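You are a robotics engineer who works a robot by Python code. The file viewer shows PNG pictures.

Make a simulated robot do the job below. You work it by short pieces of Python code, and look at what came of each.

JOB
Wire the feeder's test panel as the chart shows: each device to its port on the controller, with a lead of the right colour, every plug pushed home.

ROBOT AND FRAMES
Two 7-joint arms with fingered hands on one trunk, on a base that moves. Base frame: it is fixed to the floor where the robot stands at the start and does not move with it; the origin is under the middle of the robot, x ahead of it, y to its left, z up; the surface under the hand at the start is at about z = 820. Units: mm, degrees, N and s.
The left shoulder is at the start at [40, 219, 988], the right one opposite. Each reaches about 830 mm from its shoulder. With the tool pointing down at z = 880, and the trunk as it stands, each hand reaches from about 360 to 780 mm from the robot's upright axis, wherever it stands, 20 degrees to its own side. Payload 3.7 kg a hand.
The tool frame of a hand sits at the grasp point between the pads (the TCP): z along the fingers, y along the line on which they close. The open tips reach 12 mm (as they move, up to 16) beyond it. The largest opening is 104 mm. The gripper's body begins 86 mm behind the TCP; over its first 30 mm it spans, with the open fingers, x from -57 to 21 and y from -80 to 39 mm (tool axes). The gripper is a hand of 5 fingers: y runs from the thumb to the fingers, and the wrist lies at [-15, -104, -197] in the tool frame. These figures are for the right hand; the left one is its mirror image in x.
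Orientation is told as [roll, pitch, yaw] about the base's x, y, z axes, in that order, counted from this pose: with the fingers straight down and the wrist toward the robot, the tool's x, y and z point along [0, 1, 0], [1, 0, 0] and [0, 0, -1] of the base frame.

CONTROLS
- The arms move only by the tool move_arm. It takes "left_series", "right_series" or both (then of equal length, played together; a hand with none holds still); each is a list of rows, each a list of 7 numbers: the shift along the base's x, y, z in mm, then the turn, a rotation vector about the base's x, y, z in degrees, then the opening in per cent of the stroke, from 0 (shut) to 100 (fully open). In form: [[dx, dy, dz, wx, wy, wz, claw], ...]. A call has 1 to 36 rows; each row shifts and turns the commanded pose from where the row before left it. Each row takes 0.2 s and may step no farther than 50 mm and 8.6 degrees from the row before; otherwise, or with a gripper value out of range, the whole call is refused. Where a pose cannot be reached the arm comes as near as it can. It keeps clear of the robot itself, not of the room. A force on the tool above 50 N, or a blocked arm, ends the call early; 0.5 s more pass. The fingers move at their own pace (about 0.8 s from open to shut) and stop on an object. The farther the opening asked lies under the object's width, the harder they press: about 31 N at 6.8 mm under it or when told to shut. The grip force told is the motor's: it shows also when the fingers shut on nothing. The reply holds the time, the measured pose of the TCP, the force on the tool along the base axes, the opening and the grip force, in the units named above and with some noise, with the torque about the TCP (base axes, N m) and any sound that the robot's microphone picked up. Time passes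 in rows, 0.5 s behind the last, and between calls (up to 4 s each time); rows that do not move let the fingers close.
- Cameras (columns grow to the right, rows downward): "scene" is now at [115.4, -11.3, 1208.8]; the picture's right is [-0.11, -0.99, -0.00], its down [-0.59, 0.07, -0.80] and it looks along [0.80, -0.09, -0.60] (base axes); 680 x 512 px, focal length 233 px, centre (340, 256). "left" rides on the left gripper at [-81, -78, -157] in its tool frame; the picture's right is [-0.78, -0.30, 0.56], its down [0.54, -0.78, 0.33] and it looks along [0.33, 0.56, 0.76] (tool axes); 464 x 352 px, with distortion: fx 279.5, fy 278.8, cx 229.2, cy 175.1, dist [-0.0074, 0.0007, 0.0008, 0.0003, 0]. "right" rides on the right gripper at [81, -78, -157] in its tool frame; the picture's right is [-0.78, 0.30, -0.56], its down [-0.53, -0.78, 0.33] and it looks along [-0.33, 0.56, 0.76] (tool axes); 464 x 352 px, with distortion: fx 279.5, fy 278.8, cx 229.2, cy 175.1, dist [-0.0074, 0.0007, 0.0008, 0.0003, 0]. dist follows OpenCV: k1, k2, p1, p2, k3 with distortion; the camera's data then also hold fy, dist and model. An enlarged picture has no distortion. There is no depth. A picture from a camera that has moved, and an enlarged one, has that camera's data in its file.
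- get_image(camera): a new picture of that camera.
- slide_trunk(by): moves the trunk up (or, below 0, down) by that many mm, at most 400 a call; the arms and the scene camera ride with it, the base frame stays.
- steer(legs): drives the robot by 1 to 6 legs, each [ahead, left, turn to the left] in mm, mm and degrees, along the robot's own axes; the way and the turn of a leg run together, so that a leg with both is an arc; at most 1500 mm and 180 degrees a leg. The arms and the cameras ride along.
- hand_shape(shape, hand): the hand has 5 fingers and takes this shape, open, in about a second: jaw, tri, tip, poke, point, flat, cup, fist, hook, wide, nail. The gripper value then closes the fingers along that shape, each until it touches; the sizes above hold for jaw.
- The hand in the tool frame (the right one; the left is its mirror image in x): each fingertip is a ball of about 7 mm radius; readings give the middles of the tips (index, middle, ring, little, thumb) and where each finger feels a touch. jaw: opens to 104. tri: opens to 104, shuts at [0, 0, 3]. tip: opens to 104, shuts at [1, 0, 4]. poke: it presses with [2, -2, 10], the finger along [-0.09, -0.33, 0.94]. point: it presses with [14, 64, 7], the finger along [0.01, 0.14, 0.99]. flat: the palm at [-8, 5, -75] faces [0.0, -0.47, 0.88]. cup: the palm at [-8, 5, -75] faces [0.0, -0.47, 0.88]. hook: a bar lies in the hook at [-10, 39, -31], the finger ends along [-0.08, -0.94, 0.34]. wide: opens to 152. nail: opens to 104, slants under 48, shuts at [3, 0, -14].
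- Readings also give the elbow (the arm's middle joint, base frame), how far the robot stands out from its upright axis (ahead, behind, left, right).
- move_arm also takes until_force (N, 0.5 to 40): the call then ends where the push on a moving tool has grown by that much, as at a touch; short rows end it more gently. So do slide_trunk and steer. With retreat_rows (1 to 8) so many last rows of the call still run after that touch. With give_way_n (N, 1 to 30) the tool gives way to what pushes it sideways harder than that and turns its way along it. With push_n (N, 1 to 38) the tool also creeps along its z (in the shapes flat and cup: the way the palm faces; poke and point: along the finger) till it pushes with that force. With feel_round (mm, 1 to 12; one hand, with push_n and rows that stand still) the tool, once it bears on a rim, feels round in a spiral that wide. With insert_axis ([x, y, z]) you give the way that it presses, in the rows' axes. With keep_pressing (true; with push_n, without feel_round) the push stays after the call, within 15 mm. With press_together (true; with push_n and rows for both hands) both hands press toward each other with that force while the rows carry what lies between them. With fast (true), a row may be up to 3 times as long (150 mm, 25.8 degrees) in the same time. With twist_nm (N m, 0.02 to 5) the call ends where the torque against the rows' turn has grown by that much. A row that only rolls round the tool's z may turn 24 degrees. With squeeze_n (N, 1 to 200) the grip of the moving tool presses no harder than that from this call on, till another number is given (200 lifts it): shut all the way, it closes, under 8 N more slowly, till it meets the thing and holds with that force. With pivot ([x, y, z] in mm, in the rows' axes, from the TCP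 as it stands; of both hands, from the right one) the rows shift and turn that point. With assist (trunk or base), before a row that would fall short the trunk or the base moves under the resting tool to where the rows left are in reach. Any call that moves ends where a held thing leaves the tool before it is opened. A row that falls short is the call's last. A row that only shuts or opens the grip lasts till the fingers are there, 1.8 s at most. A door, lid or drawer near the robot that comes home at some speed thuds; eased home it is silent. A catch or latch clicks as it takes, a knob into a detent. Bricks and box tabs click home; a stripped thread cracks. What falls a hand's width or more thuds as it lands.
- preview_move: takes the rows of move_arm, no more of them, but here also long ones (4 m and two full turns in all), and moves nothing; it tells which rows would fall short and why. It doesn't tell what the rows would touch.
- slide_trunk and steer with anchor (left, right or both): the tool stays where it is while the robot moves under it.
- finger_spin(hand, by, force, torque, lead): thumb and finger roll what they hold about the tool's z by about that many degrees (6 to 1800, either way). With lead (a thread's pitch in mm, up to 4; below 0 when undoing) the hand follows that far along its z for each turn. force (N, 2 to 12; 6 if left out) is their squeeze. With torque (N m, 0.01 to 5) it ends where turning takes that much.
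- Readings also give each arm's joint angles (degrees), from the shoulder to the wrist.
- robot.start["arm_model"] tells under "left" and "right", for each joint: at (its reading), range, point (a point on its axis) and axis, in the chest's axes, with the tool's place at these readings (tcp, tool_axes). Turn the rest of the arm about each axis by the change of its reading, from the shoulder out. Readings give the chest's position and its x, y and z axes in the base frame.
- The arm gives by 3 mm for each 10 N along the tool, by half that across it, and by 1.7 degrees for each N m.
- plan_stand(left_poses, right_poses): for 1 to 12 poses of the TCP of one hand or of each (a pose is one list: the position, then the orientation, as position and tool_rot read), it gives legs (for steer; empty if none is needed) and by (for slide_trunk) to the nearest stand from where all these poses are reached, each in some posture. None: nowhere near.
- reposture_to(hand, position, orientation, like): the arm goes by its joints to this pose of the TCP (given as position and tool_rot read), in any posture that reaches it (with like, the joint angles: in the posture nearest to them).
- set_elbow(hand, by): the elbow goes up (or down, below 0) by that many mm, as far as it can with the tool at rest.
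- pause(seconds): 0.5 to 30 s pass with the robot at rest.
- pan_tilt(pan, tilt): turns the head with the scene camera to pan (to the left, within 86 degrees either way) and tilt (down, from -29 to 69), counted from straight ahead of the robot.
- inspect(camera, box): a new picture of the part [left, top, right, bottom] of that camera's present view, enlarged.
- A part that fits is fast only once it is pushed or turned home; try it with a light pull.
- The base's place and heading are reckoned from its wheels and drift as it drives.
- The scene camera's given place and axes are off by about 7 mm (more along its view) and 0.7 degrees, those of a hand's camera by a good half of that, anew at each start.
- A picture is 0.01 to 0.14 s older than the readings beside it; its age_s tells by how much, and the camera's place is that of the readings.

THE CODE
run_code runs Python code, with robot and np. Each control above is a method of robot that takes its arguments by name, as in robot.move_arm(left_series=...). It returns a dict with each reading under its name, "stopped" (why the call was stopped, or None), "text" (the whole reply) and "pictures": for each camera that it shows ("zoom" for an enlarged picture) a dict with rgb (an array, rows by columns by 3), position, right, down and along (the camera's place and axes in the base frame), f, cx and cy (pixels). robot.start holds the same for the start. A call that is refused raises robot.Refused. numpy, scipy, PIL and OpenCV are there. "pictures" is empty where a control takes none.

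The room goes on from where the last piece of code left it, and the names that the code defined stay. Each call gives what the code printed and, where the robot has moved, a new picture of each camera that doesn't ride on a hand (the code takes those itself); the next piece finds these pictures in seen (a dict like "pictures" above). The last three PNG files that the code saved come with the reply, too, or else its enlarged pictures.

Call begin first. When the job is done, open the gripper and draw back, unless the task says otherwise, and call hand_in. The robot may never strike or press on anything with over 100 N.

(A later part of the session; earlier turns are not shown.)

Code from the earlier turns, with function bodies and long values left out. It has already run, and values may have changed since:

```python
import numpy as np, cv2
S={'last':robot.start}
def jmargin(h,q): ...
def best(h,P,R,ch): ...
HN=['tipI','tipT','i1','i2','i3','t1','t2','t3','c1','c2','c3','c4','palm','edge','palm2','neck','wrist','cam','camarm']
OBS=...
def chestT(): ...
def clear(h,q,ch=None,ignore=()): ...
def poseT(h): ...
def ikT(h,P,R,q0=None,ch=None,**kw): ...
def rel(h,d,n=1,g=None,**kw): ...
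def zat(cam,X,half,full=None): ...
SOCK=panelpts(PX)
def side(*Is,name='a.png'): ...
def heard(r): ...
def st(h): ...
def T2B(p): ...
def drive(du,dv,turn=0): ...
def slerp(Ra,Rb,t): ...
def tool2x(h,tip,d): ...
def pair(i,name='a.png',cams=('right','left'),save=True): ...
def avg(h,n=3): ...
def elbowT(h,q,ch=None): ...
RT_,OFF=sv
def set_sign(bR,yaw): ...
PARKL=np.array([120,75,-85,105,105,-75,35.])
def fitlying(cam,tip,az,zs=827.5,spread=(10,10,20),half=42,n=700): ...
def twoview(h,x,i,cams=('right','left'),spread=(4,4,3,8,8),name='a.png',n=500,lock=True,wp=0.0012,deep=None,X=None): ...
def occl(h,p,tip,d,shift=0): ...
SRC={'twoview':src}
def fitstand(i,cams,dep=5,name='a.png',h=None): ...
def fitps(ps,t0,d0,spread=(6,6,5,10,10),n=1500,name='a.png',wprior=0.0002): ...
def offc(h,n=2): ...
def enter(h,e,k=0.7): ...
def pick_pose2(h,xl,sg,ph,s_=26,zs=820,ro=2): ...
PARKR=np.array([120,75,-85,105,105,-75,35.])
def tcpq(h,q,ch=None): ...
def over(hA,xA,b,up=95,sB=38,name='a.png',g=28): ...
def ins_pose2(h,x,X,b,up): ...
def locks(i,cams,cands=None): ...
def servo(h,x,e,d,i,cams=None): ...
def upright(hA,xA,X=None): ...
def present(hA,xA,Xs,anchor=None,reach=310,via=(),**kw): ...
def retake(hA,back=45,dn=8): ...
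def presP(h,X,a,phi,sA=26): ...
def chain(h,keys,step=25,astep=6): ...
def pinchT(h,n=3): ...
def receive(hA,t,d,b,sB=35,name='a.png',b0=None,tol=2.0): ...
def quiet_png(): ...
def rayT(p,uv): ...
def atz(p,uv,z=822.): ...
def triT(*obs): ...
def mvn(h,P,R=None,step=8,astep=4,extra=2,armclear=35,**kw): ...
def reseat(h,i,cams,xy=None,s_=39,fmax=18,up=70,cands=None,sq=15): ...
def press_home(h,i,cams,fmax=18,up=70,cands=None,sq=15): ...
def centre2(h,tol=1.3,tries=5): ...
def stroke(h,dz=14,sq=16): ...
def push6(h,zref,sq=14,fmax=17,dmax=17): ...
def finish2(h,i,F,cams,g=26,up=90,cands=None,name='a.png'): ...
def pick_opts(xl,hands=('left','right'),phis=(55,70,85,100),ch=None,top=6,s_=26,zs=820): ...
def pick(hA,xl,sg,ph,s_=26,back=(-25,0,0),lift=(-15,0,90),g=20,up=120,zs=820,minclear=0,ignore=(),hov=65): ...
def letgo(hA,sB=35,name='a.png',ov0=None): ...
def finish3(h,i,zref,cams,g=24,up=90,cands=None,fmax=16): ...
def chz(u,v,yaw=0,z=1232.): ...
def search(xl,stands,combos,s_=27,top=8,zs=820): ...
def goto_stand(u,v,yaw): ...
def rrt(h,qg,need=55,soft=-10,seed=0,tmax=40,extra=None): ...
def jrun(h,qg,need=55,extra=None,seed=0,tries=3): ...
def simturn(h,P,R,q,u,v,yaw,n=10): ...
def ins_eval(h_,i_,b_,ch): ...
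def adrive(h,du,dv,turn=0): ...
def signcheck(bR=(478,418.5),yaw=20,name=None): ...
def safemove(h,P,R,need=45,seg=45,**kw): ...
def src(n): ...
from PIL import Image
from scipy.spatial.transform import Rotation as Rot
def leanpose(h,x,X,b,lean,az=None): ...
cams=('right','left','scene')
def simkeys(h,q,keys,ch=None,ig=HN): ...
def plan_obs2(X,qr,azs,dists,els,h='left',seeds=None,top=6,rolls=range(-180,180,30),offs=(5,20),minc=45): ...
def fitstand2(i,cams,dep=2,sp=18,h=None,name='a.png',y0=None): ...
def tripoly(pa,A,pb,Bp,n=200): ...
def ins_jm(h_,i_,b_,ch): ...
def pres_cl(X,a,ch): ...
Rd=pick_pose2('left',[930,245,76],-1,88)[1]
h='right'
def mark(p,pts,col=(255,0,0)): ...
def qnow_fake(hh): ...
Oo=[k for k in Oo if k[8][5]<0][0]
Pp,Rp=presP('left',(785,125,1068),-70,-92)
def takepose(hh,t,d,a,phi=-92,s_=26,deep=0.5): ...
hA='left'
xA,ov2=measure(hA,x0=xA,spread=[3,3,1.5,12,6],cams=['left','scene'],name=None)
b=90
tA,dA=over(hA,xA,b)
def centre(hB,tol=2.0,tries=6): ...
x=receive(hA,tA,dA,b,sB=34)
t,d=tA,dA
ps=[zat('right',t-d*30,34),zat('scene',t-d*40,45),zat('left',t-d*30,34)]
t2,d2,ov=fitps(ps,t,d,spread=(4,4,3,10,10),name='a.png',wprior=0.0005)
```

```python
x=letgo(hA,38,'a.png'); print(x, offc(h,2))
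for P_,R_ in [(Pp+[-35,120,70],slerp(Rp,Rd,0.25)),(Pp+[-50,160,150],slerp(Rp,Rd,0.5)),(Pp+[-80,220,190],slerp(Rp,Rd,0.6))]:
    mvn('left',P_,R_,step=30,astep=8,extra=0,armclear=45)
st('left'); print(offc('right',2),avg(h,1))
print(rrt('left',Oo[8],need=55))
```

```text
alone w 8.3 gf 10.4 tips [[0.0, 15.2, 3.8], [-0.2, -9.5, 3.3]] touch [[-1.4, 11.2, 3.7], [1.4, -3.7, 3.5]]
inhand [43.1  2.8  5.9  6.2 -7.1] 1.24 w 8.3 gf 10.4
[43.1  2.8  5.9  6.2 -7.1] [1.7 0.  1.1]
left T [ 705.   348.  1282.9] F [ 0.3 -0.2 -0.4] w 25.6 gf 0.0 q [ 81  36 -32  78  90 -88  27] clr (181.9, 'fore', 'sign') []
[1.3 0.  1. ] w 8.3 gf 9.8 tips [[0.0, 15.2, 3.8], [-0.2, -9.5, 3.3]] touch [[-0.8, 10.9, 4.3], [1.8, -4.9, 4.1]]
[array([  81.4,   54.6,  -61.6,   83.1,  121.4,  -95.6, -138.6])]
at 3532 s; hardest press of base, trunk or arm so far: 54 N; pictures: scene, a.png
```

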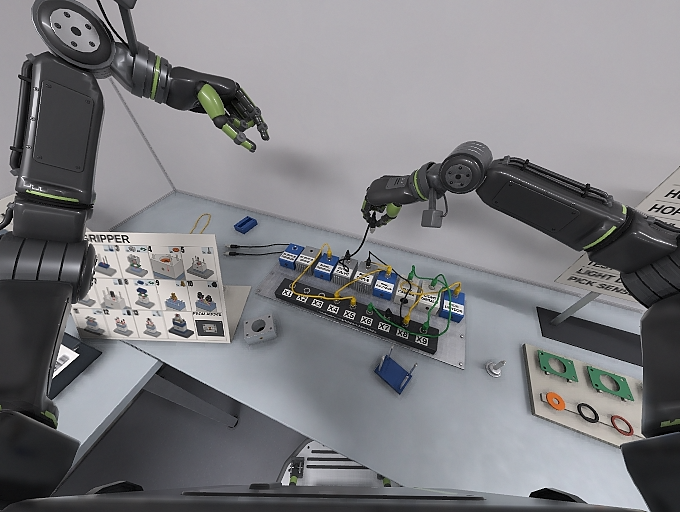

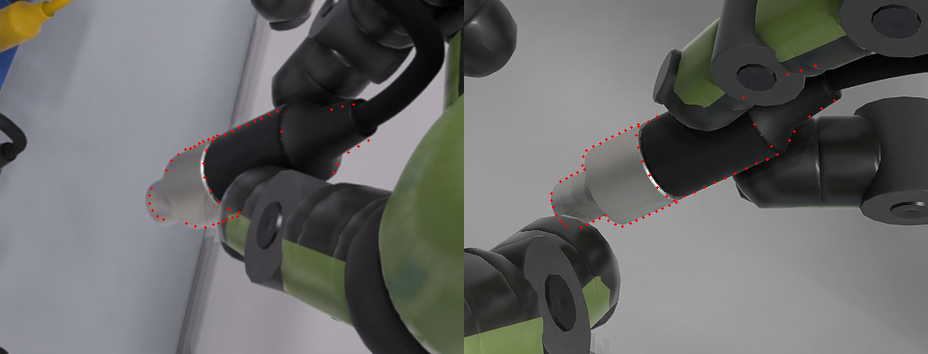

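```python
rel(h,[0,0,0],g=0,n=1,squeeze_n=5)
jrun('left',Oo[8],need=55)
i=1; SHIFT={}; locks(i,('left','scene'))
Pi,Ri=ins_pose2(h,x,SOCK[i],62,16)
mvn(h,Pi+[55,-50,130],Ri,step=22,astep=6,extra=0); mvn(h,Pi+[12,0,50],Ri,step=16,extra=0); mvn(h,Pi,Ri,step=9); st(h)
locks(i,(h,),cands=[2])
x,e,d,ov=twoview(h,x,i,cams,spread=(4,4,3,10,10)); print(offc(h),avg(h,1))
```

```text
path [[81, 55, -62, 83, 121, -96, -139]]
left T [ 625.3  408.7 1131.9] F [ 0.8 -0.4 -0.2] w 25.6 gf 0.1 q [  80   54  -58   83  120  -98 -137] clr (60.1, 'tipT', 'sign') []
  lock left 0.71 [ 0.8  1.2 -0.5]
  lock scene 0.7 [0. 0. 0.]
right T [687.7 286.6 913.3] F [ 0.  -0.4 -0.9] w 9.1 gf 4.7 q [ 73  11 -93  90  35 -56  51] clr (46.3, 'tipT', 'ctrl') []
  lock right 0.56 [0.9 0.6 0.7]
[('right', 0.59, [0.9, 0.6, 0.8]), ('left', 0.68, [1.2, 0.9, -0.2]), ('scene', 0.31, [0.1, 0.1, 0.1])] 
  tip-sock [-0.4 -1.7 18.2] tilt [ 1.4 -0.9] sc 0.51 x [40.7  0.2  4.8  4.6 -7.4]
[ 0.3 -0.   1.1] w 9.1 gf 4.9 tips [[0.1, 15.8, 3.9], [-0.2, -9.5, 3.3]] touch [[-1.1, 10.7, 4.5], [0.8, -4.4, 3.7]]
at 3546 s; hardest press of base, trunk or arm so far: 54 N; pictures: scene, a.png
```

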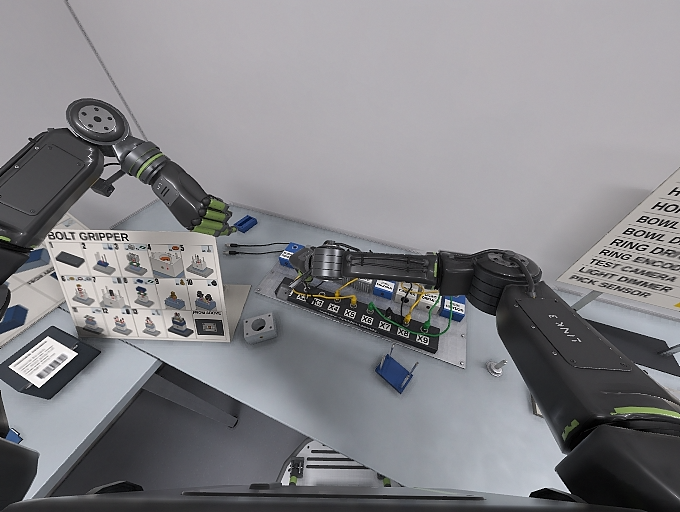

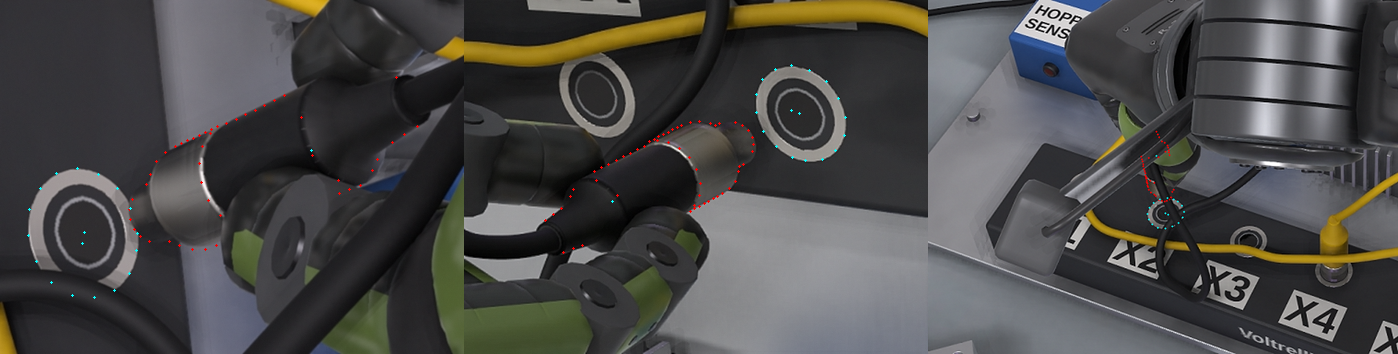

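```python
x,e,d=servo(h,x,e,d,i,cams)
if np.linalg.norm(e[:2])<1.6:
    zref,dep=enter(h,e); y,(t,d)=fitstand(i,cams,dep=2,h=h,name='b.png'); print(offc(h,2),avg(h,1))
```

```text
[('right', 0.34, [-0.6, 1.7, -0.0]), ('left', 0.41, [-0.4, -0.0, -0.1]), ('scene', 0.17, [0.1, 0.1, 0.1])] 
  tip-sock [-0.4 -0.   2.8] tilt [-0.1  0.4] sc 0.44 x [40.   2.1  2.7  5.3 -6.6]
  enter depth 3.2 [] w 9.1 [-0.8 -0.6 -0.8]
standing [ 1.  -1.1  0.8  3.  -4.1] 0.41
[0.2 0.  1.4] w 9.1 gf 4.9 tips [[0.1, 15.8, 3.9], [-0.2, -9.5, 3.3]] touch [[-1.4, 10.8, 3.8], [0.5, -3.6, 3.8]]
at 3551 s; hardest press of base, trunk or arm so far: 54 N; pictures: scene, a.png, b.png
```

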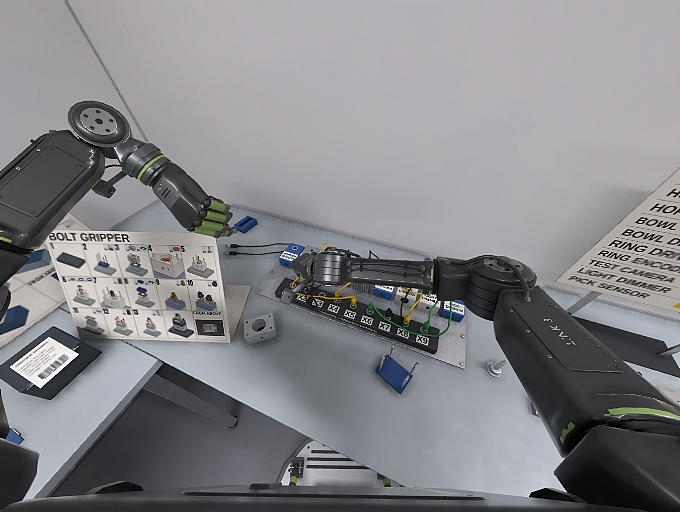

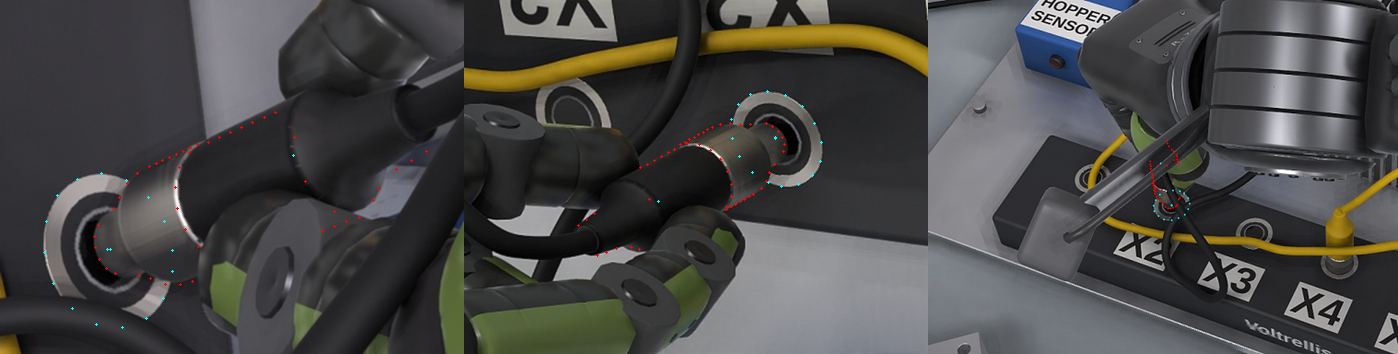

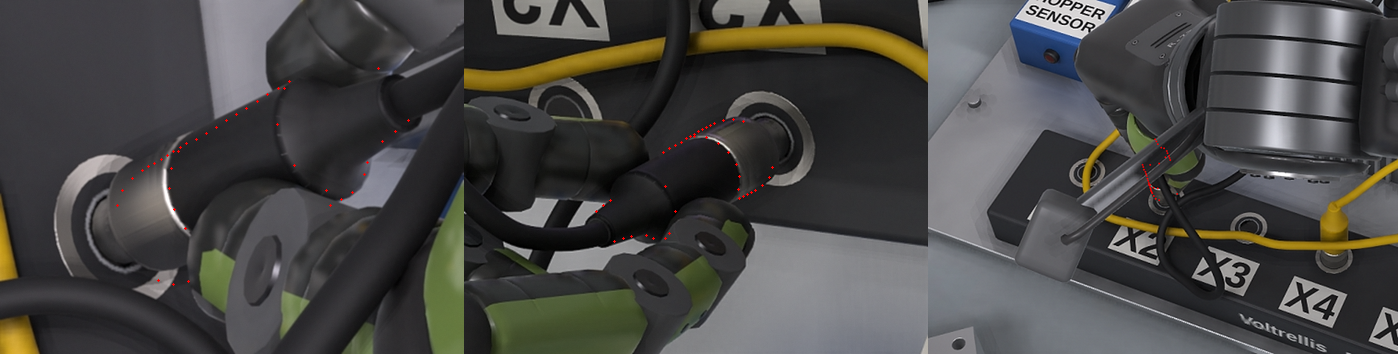

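```python
F=stroke(h,15,sq=16); print(zref-poseT(h)[0][2]); pair(i,name='b.png',cams=cams); print(avg(h,1))
```

```text
stroke 5.1 [-1.1 -3.  15.2] [] w 8.9 16.1 None
8.100896085141812
w 9.0 gf 16.1 tips [[0.6, 16.3, 4.6], [1.2, -6.8, 2.0]] touch [[-0.4, 12.0, 3.7], [1.6, -3.0, 1.8]]
at 3554 s; hardest press of base, trunk or arm so far: 54 N; pictures: scene, b.png
```

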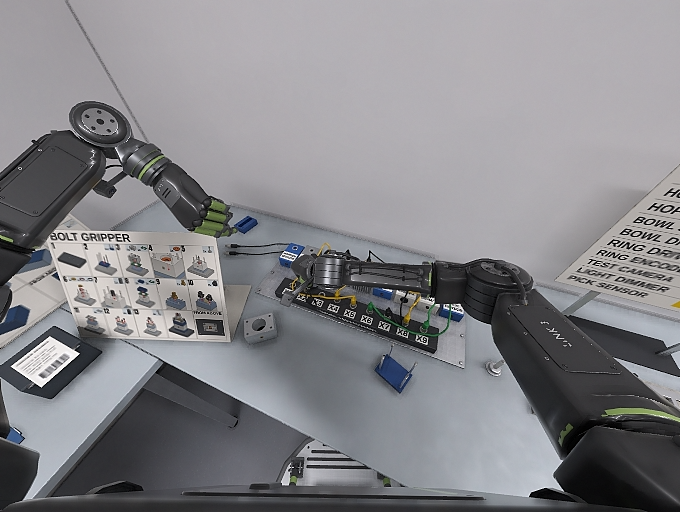

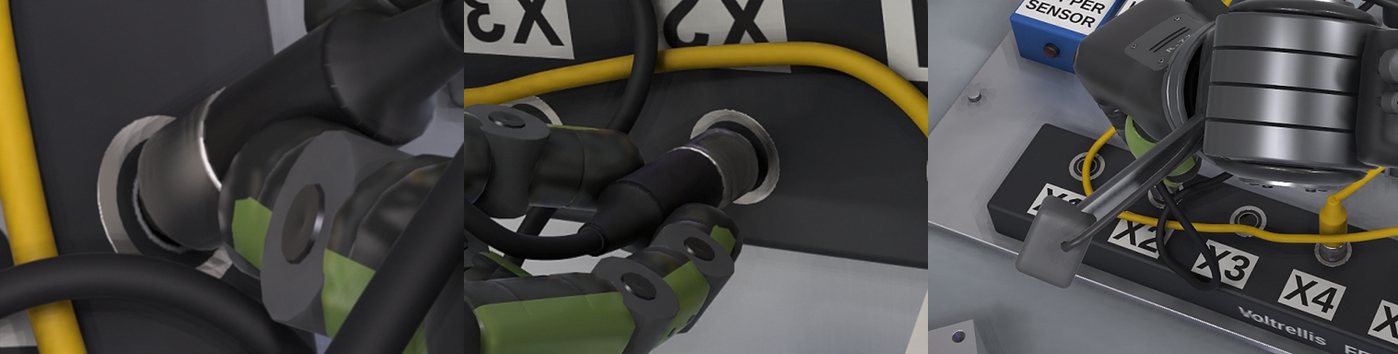

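```python
r=rel(h,[-1.2,-2.4,-1.5],n=1); F=RT_.T@np.array(r[h+'_wrist_force']); print(F,heard(r),r[h+'_grip_width'])
if not any('snap' in s_ for s_ in heard(r)):
    r=rel(h,[0,0,-5],n=2); F=RT_.T@np.array(r[h+'_wrist_force']); print(F,heard(r),r[h+'_grip_width'])
print(zref-poseT(h)[0][2]); pair(i,name='b.png',cams=cams); print(avg(h,1))
```

```text
[ 0.2 -2.3 12.8] ['heard: snap'] 9.0
12.900896085141767
w 9.0 gf 16.2 tips [[0.6, 16.3, 4.6], [1.2, -6.8, 2.0]] touch [[-0.1, 11.5, 4.0], [0.7, -2.5, 3.3]]
at 3555 s; hardest press of base, trunk or arm so far: 54 N; pictures: scene, b.png
```

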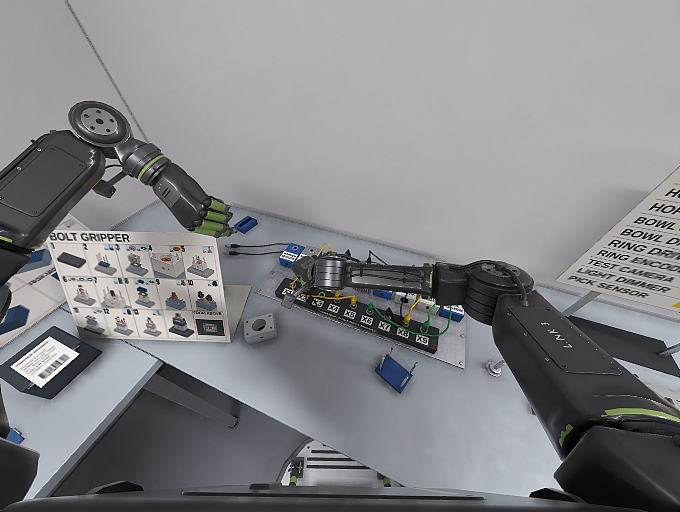

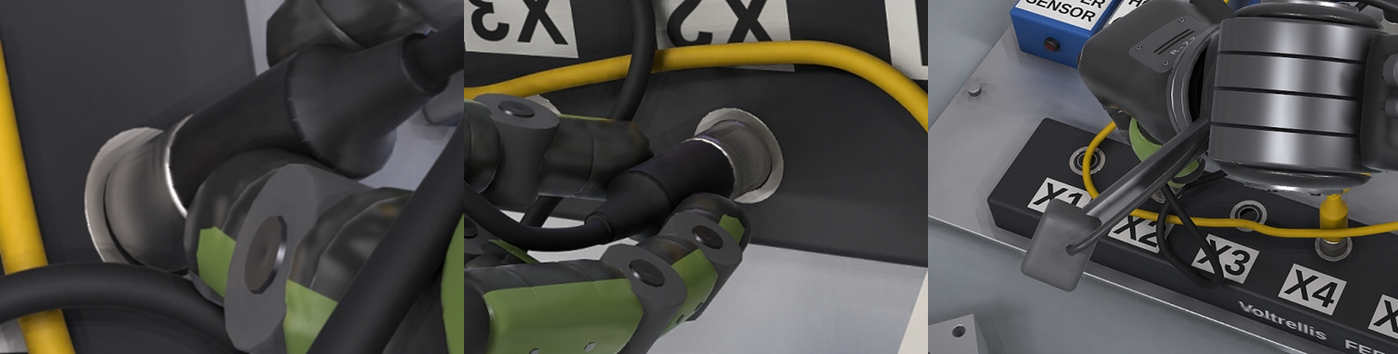

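```python
rel(h,[0,-1.0,0],n=1)
y=finish3(h,i,zref,cams,cands=[2,0]); print(y)
P,R=poseT(h); mvn(h,P+[40,-120,120],R,step=25)
Image.fromarray(zat('scene',[SOCK[0],SOCK[4],SOCK[9],SOCK[13]],45)['rgb']).save('c.png')
```

```text
seat 12.8 [-0.7  0.2 15.7] [] 9.1
  seat 13.1 [-0.6 -1.2 17.5] [] 9.2
  sounds [] [] []
  lock right on 2 0.52 [-0.5  1.7 -0.2]
  lock left on 2 0.49 [-0.6 -0.5  0.2]
  lock scene on 2 0.41 [-0.   0.2  0. ]
standing [-0.4 -0.7  8.7  1.6  0.2] 0.64
[-0.4 -0.7  8.7  1.6  0.2]
at 3564 s; hardest press of base, trunk or arm so far: 54 N; pictures: scene, a.png, b.png, c.png
```

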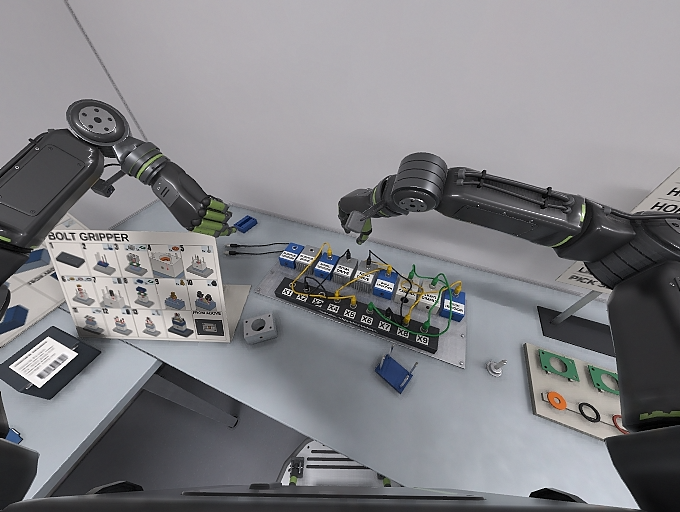

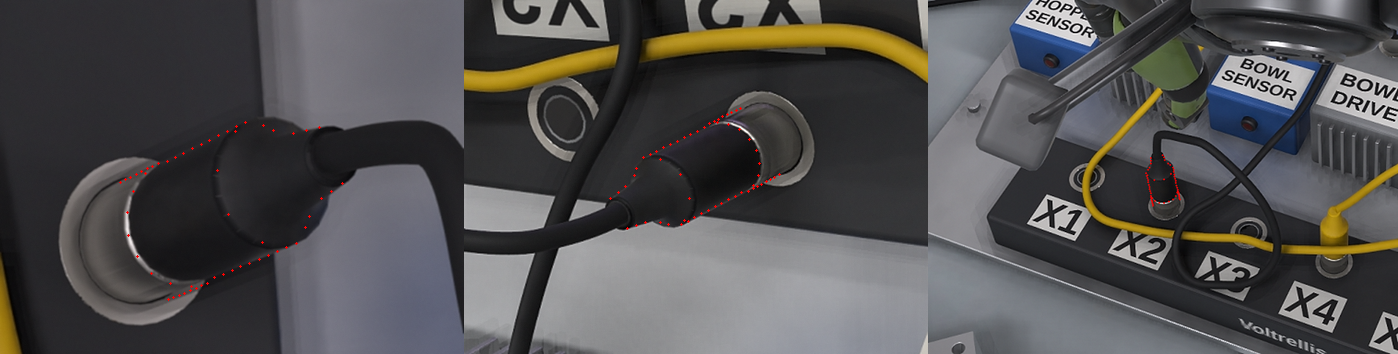

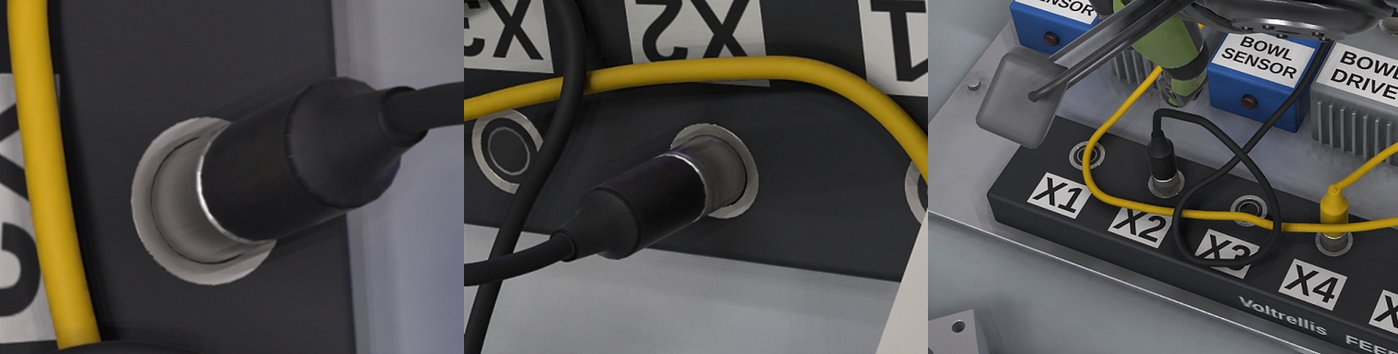

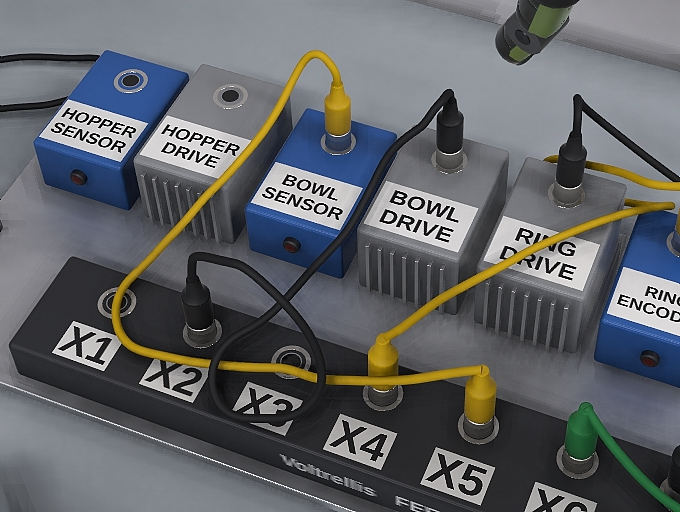

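```python
Pl,Rl=poseT('left'); mvn('left',Pl+[0,0,130],Rl,step=20,armclear=45); st('left')
print(tcpq('left',PARKL,chestT())[0],tcpq('right',PARKR,chestT())[0])
jrun('left',PARKL,need=80); jrun('right',PARKR,need=80)
z=zat('scene',[[900,900,825],[670,800,825],[860,420,825]],40); Image.fromarray(z['rgb']).save('a.png')
```

```text
left T [ 625.6  408.8 1261.7] F [-0.5 -0.3  0.5] w 25.6 gf 0.0 q [  96   46  -56   71  123 -111 -129] clr (176.6, 'tipI', 'sign') []
[ 553.8  440.6 1267.2] [ 768.7 -102.9 1268.1]
  path [[120, 75, -85, 105, 105, -75, 35]]
left T [ 552.9  441.4 1266.5] F [-0.1 -0.   0.3] w 25.6 gf 0.1 q [113  75 -76 105 104 -77  36] clr (183.2, 'tipI', 'sign') []
  path [[120, 75, -85, 105, 105, -75, 35]]
right T [ 770.4 -103.7 1270.4] F [0.4 0.4 0.2] w 26.9 gf 0.0 q [116  74 -80 104 104 -77  35] clr (141.9, 'edge', 'chart') []
at 3572 s; hardest press of base, trunk or arm so far: 54 N; pictures: scene, a.png
```

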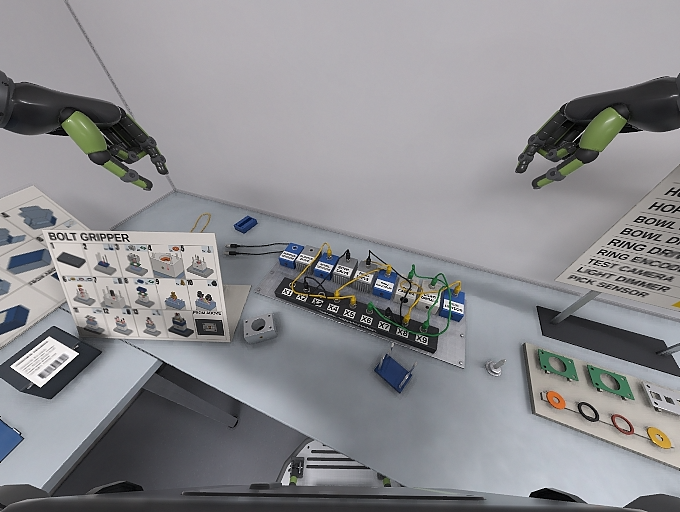

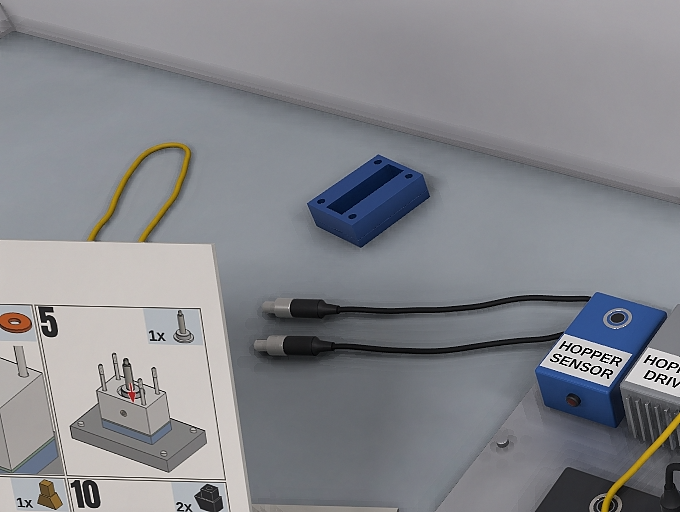

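```python
COL='black'
ta=atz(z,(262,307),827.5); la=atz(z,(338,309),827.5); tb=atz(z,(254,346),827.5); lb=atz(z,(333,346),827.5)
azf=lambda a,b:np.degrees(np.arctan2(a[1]-b[1],a[0]-b[0]))
xa,ova=fitlying('scene',ta,azf(ta,la),spread=(6,6,10)); xb,ovb=fitlying('scene',tb,azf(tb,lb),spread=(6,6,10)); side(ova,ovb,name='a.png')
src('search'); print(OBS.keys())
stands=[(275,225,-40),(275,200,-25),(270,150,-20),(275,230,0),(270,230,30),(270,230,50)]
for xl_ in (xa,xb):
    print(xl_); search(xl_,stands,[(hh,s_,p_) for hh in ('left','right') for s_ in (1,-1) for p_ in (70,90)],top=6)
```

```text
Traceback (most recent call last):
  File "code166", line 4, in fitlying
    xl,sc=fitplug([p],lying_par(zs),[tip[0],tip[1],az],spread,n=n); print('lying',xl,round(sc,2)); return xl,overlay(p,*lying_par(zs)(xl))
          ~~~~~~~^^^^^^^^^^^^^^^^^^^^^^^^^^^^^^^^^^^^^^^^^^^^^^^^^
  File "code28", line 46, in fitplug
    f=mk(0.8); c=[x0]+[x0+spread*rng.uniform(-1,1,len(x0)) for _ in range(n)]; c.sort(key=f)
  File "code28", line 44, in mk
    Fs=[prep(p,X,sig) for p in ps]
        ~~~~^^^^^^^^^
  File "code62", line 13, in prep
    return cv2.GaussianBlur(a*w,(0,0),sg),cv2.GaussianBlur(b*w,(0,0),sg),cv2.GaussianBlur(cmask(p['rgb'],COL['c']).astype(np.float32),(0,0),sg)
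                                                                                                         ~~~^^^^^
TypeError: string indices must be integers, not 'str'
at 3572 s; hardest press of base, trunk or arm so far: 54 N; pictures: 6223_zoom.png
```

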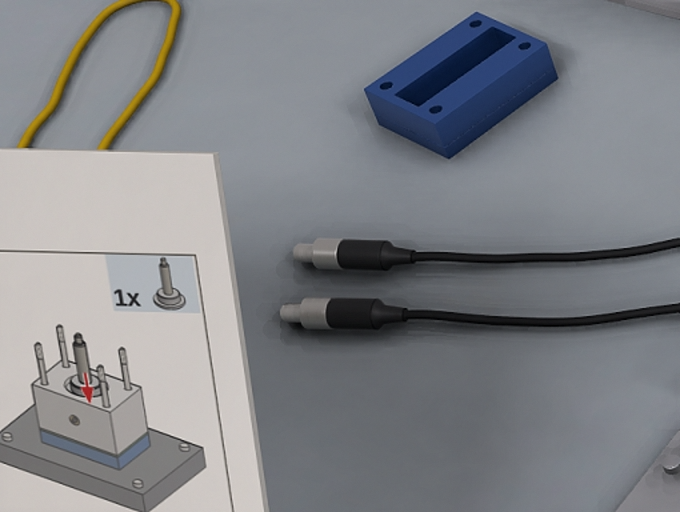

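```python
COL={'c':'black'}
xa,ova=fitlying('scene',ta,azf(ta,la),spread=(6,6,10)); xb,ovb=fitlying('scene',tb,azf(tb,lb),spread=(6,6,10)); side(ova,ovb,name='a.png')
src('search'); print(OBS.keys())
stands=[(275,225,-40),(275,200,-25),(270,150,-20),(275,230,0),(270,230,30),(270,230,50)]
for xl_ in (xa,xb):
    print(xl_); search(xl_,stands,[(hh,s_,p_) for hh in ('left','right') for s_ in (1,-1) for p_ in (70,90)],top=6)
```

```text
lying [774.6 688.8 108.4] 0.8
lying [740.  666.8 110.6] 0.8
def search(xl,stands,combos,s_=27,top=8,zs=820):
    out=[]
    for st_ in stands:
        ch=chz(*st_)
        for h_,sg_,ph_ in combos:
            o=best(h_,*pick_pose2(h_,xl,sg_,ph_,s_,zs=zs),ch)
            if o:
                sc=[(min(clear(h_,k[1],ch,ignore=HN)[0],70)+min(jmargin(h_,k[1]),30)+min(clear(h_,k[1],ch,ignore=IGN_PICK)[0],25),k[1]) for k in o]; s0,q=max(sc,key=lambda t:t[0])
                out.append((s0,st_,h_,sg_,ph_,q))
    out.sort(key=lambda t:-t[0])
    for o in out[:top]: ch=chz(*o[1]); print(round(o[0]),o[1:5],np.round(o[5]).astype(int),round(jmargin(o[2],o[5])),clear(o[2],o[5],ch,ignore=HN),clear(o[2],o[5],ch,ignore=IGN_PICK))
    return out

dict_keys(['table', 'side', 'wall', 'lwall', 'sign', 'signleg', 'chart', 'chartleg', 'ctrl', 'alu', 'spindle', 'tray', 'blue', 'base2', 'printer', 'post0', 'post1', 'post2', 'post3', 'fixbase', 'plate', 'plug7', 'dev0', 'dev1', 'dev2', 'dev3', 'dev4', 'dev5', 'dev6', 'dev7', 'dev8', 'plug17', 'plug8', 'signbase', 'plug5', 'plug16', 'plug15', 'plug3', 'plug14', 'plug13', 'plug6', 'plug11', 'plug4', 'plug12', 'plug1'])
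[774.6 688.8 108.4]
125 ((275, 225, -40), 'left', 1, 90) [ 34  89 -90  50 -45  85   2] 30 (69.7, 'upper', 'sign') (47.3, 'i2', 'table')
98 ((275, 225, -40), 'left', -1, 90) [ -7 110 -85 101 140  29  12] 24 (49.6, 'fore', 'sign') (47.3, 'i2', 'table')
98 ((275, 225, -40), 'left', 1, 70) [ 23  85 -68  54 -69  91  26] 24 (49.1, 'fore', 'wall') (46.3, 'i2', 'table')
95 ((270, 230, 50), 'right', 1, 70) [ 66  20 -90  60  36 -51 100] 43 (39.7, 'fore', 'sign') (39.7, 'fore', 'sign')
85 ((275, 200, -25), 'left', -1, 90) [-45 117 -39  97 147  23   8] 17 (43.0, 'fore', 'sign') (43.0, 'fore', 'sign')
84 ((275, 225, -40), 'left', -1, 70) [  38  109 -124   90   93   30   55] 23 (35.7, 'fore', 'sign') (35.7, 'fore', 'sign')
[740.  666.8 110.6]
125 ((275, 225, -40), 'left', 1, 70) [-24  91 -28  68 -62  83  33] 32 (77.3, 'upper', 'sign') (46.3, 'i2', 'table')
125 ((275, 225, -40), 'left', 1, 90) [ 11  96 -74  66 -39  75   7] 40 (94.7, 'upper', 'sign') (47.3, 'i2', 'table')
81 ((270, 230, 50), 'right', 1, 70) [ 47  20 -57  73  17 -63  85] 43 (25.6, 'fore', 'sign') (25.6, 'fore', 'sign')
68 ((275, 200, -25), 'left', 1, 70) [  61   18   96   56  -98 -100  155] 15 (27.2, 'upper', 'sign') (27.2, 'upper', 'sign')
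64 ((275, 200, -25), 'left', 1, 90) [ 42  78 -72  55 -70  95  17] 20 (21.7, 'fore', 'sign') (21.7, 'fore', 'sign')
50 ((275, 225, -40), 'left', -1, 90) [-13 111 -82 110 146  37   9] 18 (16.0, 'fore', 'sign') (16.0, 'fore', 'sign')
at 3572 s; hardest press of base, trunk or arm so far: 54 N; pictures: a.png
```

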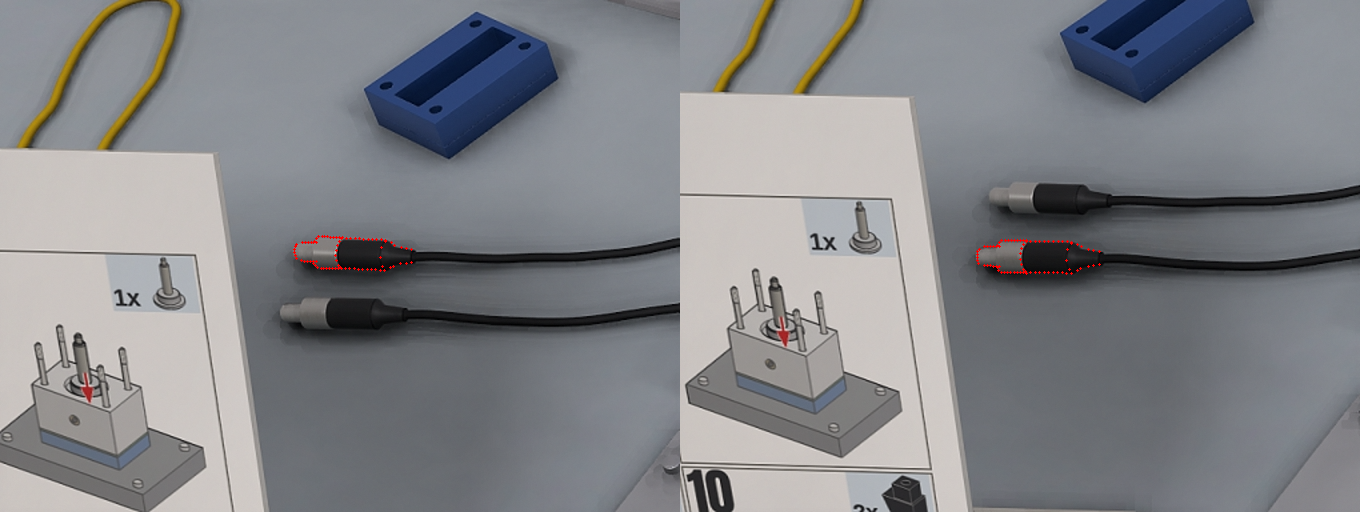

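```python
c,C=chestT(); drive(0,0,-np.degrees(np.arctan2(C[1,0],C[0,0])))
goto_stand(275,225,-40); st('left'); st('right')
im,p=signcheck((478,418.5),20); side(im,name='a.png')
```

```text
clear [(178.6, 'tipI', 'sign'), (86.0, 'c3', 'chart')]
None [] chest [ 247.2    4.1 1231.5]
clear [(173.1, 'fore', 'sign'), (112.9, 'i2', 'chart')]
None [] chest [ 247.7  224.  1231.8]
clear [(115.6, 'upper', 'sign'), (211.9, 'c3', 'chart')]
None [] chest [ 245.8  221.  1231.4]
clear [(113.5, 'upper', 'sign'), (384.5, 'i2', 'chart')]
None [] chest [ 275.9  226.  1232. ]
register n 4 shift [-0.6 -2.6] rot -0.21 res 0.10
[ 274.6  225.3 1232. ] -40.03813144772045
left T [ 804.7  161.1 1266.5] F [ 0.4 -0.3 -0.5] w 25.6 gf 0.0 q [116  75 -79 105 104 -77  35] clr (114.0, 'upper', 'sign') []
right T [ 427.4 -286.2 1271.5] F [-0.3 -0.  -0.6] w 26.9 gf 0.0 q [116  75 -80 104 104 -77  35] clr (386.7, 'i2', 'chart') []
at 3590 s; hardest press of base, trunk or arm so far: 54 N; pictures: scene, a.png
```

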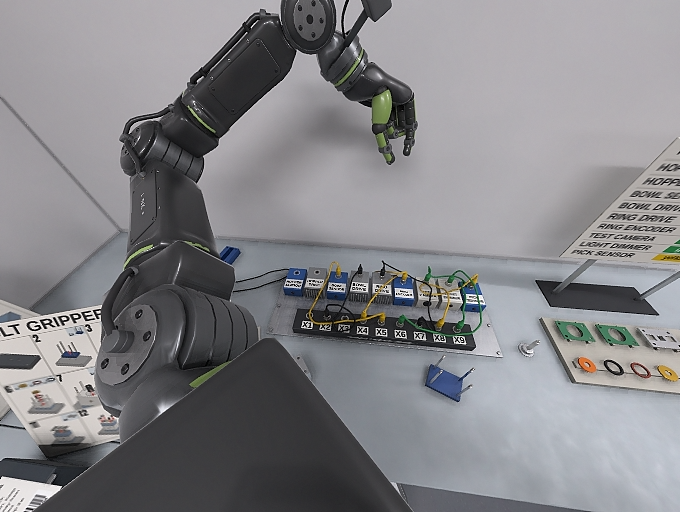

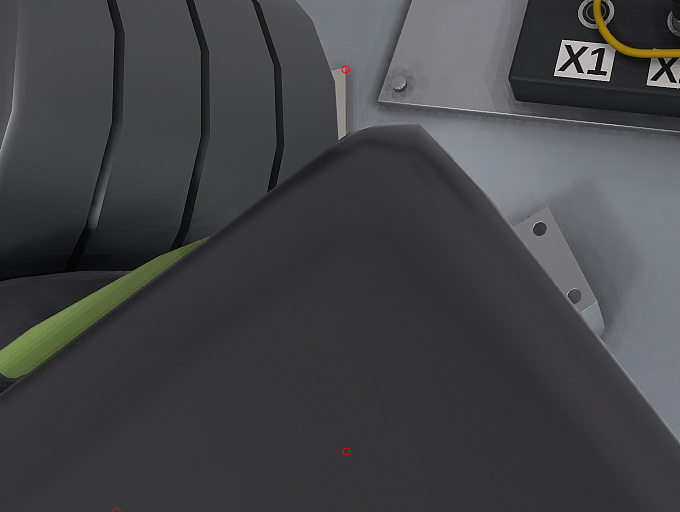

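```python
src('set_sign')
set_sign((449.7,487.2),0)
try:
    for st_ in [(250,7,22),(270,60,22),(270,100,22),(270,100,35),(270,140,22)]:
        ch=chz(*st_,1229)
        print(st_,'ins',[[ins_jm('right',k,b_,ch) for b_ in (45,65,85)] for k in (0,2,9,10)],'pres',[pres_cl(X,a,ch)[:3] for X,a in [((790,150,1065),-70),((770,200,1070),-65)]])
        for xl_ in [(925,330,90),(925,150,90),(925,0,90),(590,230,90),(590,130,90),(520,150,100)]:
            P,R=pick_pose2('left',xl_,-1,88); o=best('left',P,R,ch)
            if o:
                sc=[(min(clear('left',k[1],ch,ignore=HN)[0],70)+min(jmargin('left',k[1]),30),k[1]) for k in o]; s0,q=max(sc,key=lambda t:t[0]); print('    ',xl_,np.round(q).astype(int),round(jmargin('left',q)),clear('left',q,ch,ignore=HN))
            else: print('    ',xl_,None)
finally: set_sign((478,418.5),20)
```

```text
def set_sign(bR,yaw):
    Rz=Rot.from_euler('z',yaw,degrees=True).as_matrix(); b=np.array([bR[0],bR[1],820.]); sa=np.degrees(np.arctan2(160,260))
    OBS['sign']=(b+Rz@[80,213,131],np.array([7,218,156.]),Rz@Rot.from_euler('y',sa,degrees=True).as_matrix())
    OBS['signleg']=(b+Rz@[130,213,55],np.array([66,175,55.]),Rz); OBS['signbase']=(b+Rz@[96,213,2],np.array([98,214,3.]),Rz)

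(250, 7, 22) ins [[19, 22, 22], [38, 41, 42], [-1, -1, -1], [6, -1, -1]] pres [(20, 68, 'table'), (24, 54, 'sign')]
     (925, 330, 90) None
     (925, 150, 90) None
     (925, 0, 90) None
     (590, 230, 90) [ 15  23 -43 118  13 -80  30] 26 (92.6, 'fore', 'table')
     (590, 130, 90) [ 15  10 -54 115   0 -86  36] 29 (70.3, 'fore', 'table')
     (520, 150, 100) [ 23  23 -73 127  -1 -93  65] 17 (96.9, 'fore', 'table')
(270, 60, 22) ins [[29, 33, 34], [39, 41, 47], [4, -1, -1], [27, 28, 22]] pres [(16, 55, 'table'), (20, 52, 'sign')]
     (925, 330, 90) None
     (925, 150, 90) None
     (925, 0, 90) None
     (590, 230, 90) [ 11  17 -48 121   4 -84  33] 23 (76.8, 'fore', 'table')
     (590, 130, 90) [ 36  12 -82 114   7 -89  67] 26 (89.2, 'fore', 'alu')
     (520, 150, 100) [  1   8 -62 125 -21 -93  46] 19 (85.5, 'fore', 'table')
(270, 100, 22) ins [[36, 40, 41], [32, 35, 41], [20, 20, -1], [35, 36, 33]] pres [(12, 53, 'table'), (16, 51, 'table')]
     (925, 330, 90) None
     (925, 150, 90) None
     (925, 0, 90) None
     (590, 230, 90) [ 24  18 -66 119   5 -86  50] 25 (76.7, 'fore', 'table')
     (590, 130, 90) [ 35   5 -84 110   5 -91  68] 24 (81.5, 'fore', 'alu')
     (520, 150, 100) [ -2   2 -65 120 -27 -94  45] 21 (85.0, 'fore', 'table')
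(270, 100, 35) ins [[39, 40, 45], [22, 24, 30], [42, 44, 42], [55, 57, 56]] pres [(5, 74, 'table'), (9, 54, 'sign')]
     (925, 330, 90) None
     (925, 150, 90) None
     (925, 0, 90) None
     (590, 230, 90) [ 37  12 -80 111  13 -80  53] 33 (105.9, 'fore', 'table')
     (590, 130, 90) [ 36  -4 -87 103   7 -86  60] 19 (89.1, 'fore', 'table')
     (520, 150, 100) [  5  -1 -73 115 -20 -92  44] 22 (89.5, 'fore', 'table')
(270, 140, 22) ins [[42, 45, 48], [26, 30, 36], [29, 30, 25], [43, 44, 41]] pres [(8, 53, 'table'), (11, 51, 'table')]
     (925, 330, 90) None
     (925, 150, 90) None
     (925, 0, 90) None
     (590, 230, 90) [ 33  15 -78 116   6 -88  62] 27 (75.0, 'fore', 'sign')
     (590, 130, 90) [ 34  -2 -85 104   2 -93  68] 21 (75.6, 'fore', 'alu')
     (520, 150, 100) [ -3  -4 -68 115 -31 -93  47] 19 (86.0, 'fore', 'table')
at 3590 s; hardest press of base, trunk or arm so far: 54 N; pictures: none, as the robot has not moved
```

```python
for k in ('alu','fixbase','post0','blue','signbase'): print(k,np.round(OBS[k][0]),OBS[k][1])
set_sign((449.7,487.2),0)
try:
    for xl_ in (xa,xb): search(xl_,[(275,225,-40),(275,225,-50)],[('left',s_,p_) for s_ in (1,-1) for p_ in (70,90)],top=3)
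finally: set_sign((478,418.5),20)
print('yellow')
for xl_ in ([667,826,200],[679,789,200]): pick_opts(xl_,hands=('left',),phis=(70,85,100),top=4)
```

```text
alu [535. 350. 839.] [45. 45. 19.]
fixbase [566. -11. 829.] [24. 38.  9.]
post0 [559.  25. 873.] [ 7.  6. 53.]
blue [908. 692. 831.] [37.5 32.5 11. ]
signbase [495. 651. 822.] [ 98. 214.   3.]
125 ((275, 225, -50), 'left', 1, 90) [  5  93 -93  49 -14  78 -14] 37 (70.9, 'fore', 'wall') (47.3, 'i2', 'table')
122 ((275, 225, -40), 'left', 1, 90) [ 34  89 -90  50 -45  85   2] 30 (67.3, 'upper', 'sign') (47.3, 'i2', 'table')
104 ((275, 225, -50), 'left', 1, 70) [  1  93 -75  55 -42  77  15] 38 (49.1, 'fore', 'wall') (46.3, 'i2', 'table')
125 ((275, 225, -40), 'left', 1, 70) [-24  91 -28  68 -62  83  33] 32 (76.2, 'upper', 'sign') (46.3, 'i2', 'table')
125 ((275, 225, -40), 'left', 1, 90) [ 11  96 -74  66 -39  75   7] 40 (92.3, 'fore', 'sign') (47.3, 'i2', 'table')
125 ((275, 225, -50), 'left', 1, 70) [  4  98 -81  69 -39  70  20] 45 (80.9, 'fore', 'wall') (46.3, 'i2', 'table')
yellow
113 ('left', -1, 100) [  14  102 -103   70  113  -39  111] 44 (45.7, 'i2', 'table')
106 ('left', -1, 85) [  26  107 -114   83   81  -27  148] 24 (47.7, 'i2', 'table')
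94 ('left', -1, 70) [  -9  104  -96   92   22  -21 -133] 39 (36.6, 'fore', 'sign')
113 ('left', -1, 100) [ 13 103 -95  77 104 -43 120] 44 (45.7, 'i2', 'table')
105 ('left', -1, 85) [   5  107  -95   89 -102   28  -22] 40 (47.7, 'i2', 'table')
96 ('left', -1, 70) [ -13  106  -88   98   30  -27 -140] 32 (36.8, 'fore', 'sign')
64 ('left', 1, 100) [  -5   79 -144   39  -88  -93 -167] 3 (26.2, 'upper', 'sign')
at 3590 s; hardest press of base, trunk or arm so far: 54 N; pictures: none, as the robot has not moved
```

```python
COL['c']='yellow'; hA='left'; sg=-1; ph=95; xl=np.array([679,789,200.])
P,R=pick_pose2(hA,xl,sg,ph,26); print(P,np.round(R,2))
for qs in ([13,103,-95,77,104,-43,120],[13,103,-95,77,-76,43,-60]):
    q0,e=ikT(hA,P,R,np.array(qs,float)); print(np.round(q0),e,clear(hA,q0,ignore=HN),np.round(elbowT(hA,q0)))
    K=[(P,R),(P+[10,0,120],R),(P+[30,-10,250],R),(P+[50,-30,380],R),(P+[80,-100,480],R)]
    for o_ in simkeys(hA,q0,K,ig=[('tipI','table'),('tipT','table'),('c3','table'),('c2','table'),('c1','table'),('i1','table'),('t1','table'),('i2','table')]): print('   ',o_)
```

```text
[703.2 797.9 833.7] [[-0.9 -0.3 -0.1]
 [-0.3  0.9 -0.1]
 [ 0.1 -0.  -1. ]]
[ 11. 105. -96.  81.  98. -37. 130.] 0.02662344122933449 (92.5, 'fore', 'sign') [ 635.  617. 1294.]
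    ([14, 123, -91, 90, 104, -46, 119], np.float64(0.0), 24, (74.9, 't2', 'table'))
    ([15, 137, -81, 89, 112, -61, 105], np.float64(0.0), 10, (120.1, 'cam', 'wall'))
    ([13, 146, -70, 79, 120, -78, 92], np.float64(0.0), 1, (100.1, 'cam', 'wall'))
    ([13, 146, -48, 69, 113, -102, 93], np.float64(0.0), 1, (70.1, 'cam', 'wall'))
[ 11. 105. -96.  81. -82.  37. -50.] 0.026815629471547028 (92.5, 'fore', 'sign') [ 635.  617. 1294.]
    ([14, 123, -91, 90, -76, 46, -61], np.float64(0.0), 24, (74.9, 't2', 'table'))
    ([15, 137, -81, 89, -68, 61, -75], np.float64(0.0), 10, (120.1, 'cam', 'wall'))
    ([13, 146, -70, 79, -60, 78, -88], np.float64(0.0), 1, (100.1, 'cam', 'wall'))
    ([13, 146, -48, 69, -67, 102, -87], np.float64(0.0), 1, (70.1, 'cam', 'wall'))
at 3590 s; hardest press of base, trunk or arm so far: 54 N; pictures: none, as the robot has not moved
```

```python
def yp(R,yaw,pitch):
    """yaw about vertical, then raise the tail (pitch about tool y)"""
    R1=Rot.from_euler('z',yaw,degrees=True).as_matrix()@R
    return R1@Rot.from_euler('y',pitch,degrees=True).as_matrix()
print(np.round(yp(R,-90,-85),2),'\n',np.round(presP('left',(0,0,0),-70,-85)[1],2))
q0=ikT(hA,P,R,np.array([13,103,-95,77,104,-43,120.]))[0]
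IG=[('tipI','table'),('tipT','table'),('c3','table'),('c2','table'),('c1','table'),('i1','table'),('t1','table'),('i2','table')]
for K in ([(P+[10,0,120],R),([750,800,1080],yp(R,-20,-10)),([790,790,1220],yp(R,-35,-30)),([810,760,1340],yp(R,-40,-50)),([820,620,1420],yp(R,-50,-65)),([830,400,1450],yp(R,-65,-75)),([790,120,1450],yp(R,-80,-80)),([690,-100,1450],yp(R,-105,-80))],
          [(P+[10,0,120],R),([750,800,1080],yp(R,-10,-20)),([790,790,1220],yp(R,-10,-45)),([810,760,1340],yp(R,-10,-65)),([820,620,1420],yp(R,-25,-75)),([830,400,1450],yp(R,-45,-80)),([790,120,1450],yp(R,-70,-80)),([690,-100,1450],yp(R,-95,-80))]):
    for o_,k in zip(simkeys(hA,q0,[(P,R)]+K,ig=IG),K): print('   ',np.round(k[0]),o_)
    print()
```

```text
[[-0.1  0.9  0.3]
 [ 0.1  0.3 -0.9]
 [-1.  -0.  -0.2]] 
 [[-0.   0.9  0.3]
 [ 0.1  0.3 -0.9]
 [-1.  -0.  -0.1]]
    [713. 798. 954.] ([14, 123, -91, 90, 104, -46, 119], np.float64(0.0), 24, (74.9, 't2', 'table'))
    [ 750  800 1080] ([21, 142, -88, 97, 101, -39, 101], np.float64(0.0), 5, (137.6, 'edge', 'sign'))
    [ 790  790 1220] ([70, 146, -64, 93, 82, -69, 79], np.float64(0.0), 1, (161.0, 'cam', 'wall'))
    [ 810  760 1340] ([73, 145, -49, 89, 89, -69, 78], np.float64(0.0), 1, (177.2, 'tipI', 'wall'))
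    [ 820  620 1420] ([72, 145, -35, 103, 94, -66, 95], np.float64(0.0), 1, (163.8, 'tipI', 'wall'))
    [ 830  400 1450] ([57, 139, -17, 120, 91, -58, 126], np.float64(0.0), 3, (149.9, 'tipI', 'wall'))
    [ 790  120 1450] ([11, 146, 25, 122, 78, -54, 169], np.float64(0.0), 1, (153.0, 'tipI', 'wall'))
    [ 690 -100 1450] ([-58, 146, 103, 106, 54, -83, 154], np.float64(50.4), 1, (176.7, 'upper', 'sign'))

    [713. 798. 954.] ([14, 123, -91, 90, 104, -46, 119], np.float64(0.0), 24, (74.9, 't2', 'table'))
    [ 750  800 1080] ([17, 144, -90, 102, 96, -32, 122], np.float64(0.0), 3, (134.9, 'edge', 'sign'))
    [ 790  790 1220] ([75, 146, -66, 107, 61, -77, 120], np.float64(0.0), 1, (166.2, 'edge', 'sign'))
    [ 810  760 1340] ([75, 145, -52, 109, 56, -78, 130], np.float64(0.0), 1, (180.0, 'tipT', 'wall'))
    [ 820  620 1420] ([71, 141, -32, 119, 64, -82, 136], np.float64(0.0), 2, (171.5, 'tipI', 'wall'))
    [ 830  400 1450] ([46, 132, -2, 127, 71, -84, 154], np.float64(0.0), 7, (155.0, 'tipI', 'wall'))
    [ 790  120 1450] ([-8, 137, 52, 121, 71, -85, 171], np.float64(0.0), 1, (157.7, 'tipI', 'wall'))
    [ 690 -100 1450] ([-42, 146, 84, 106, 62, -86, 171], np.float64(105.2), 1, (184.8, 'upper', 'sign'))
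at 3590 s; hardest press of base, trunk or arm so far: 54 N; pictures: none, as the robot has not moved
```

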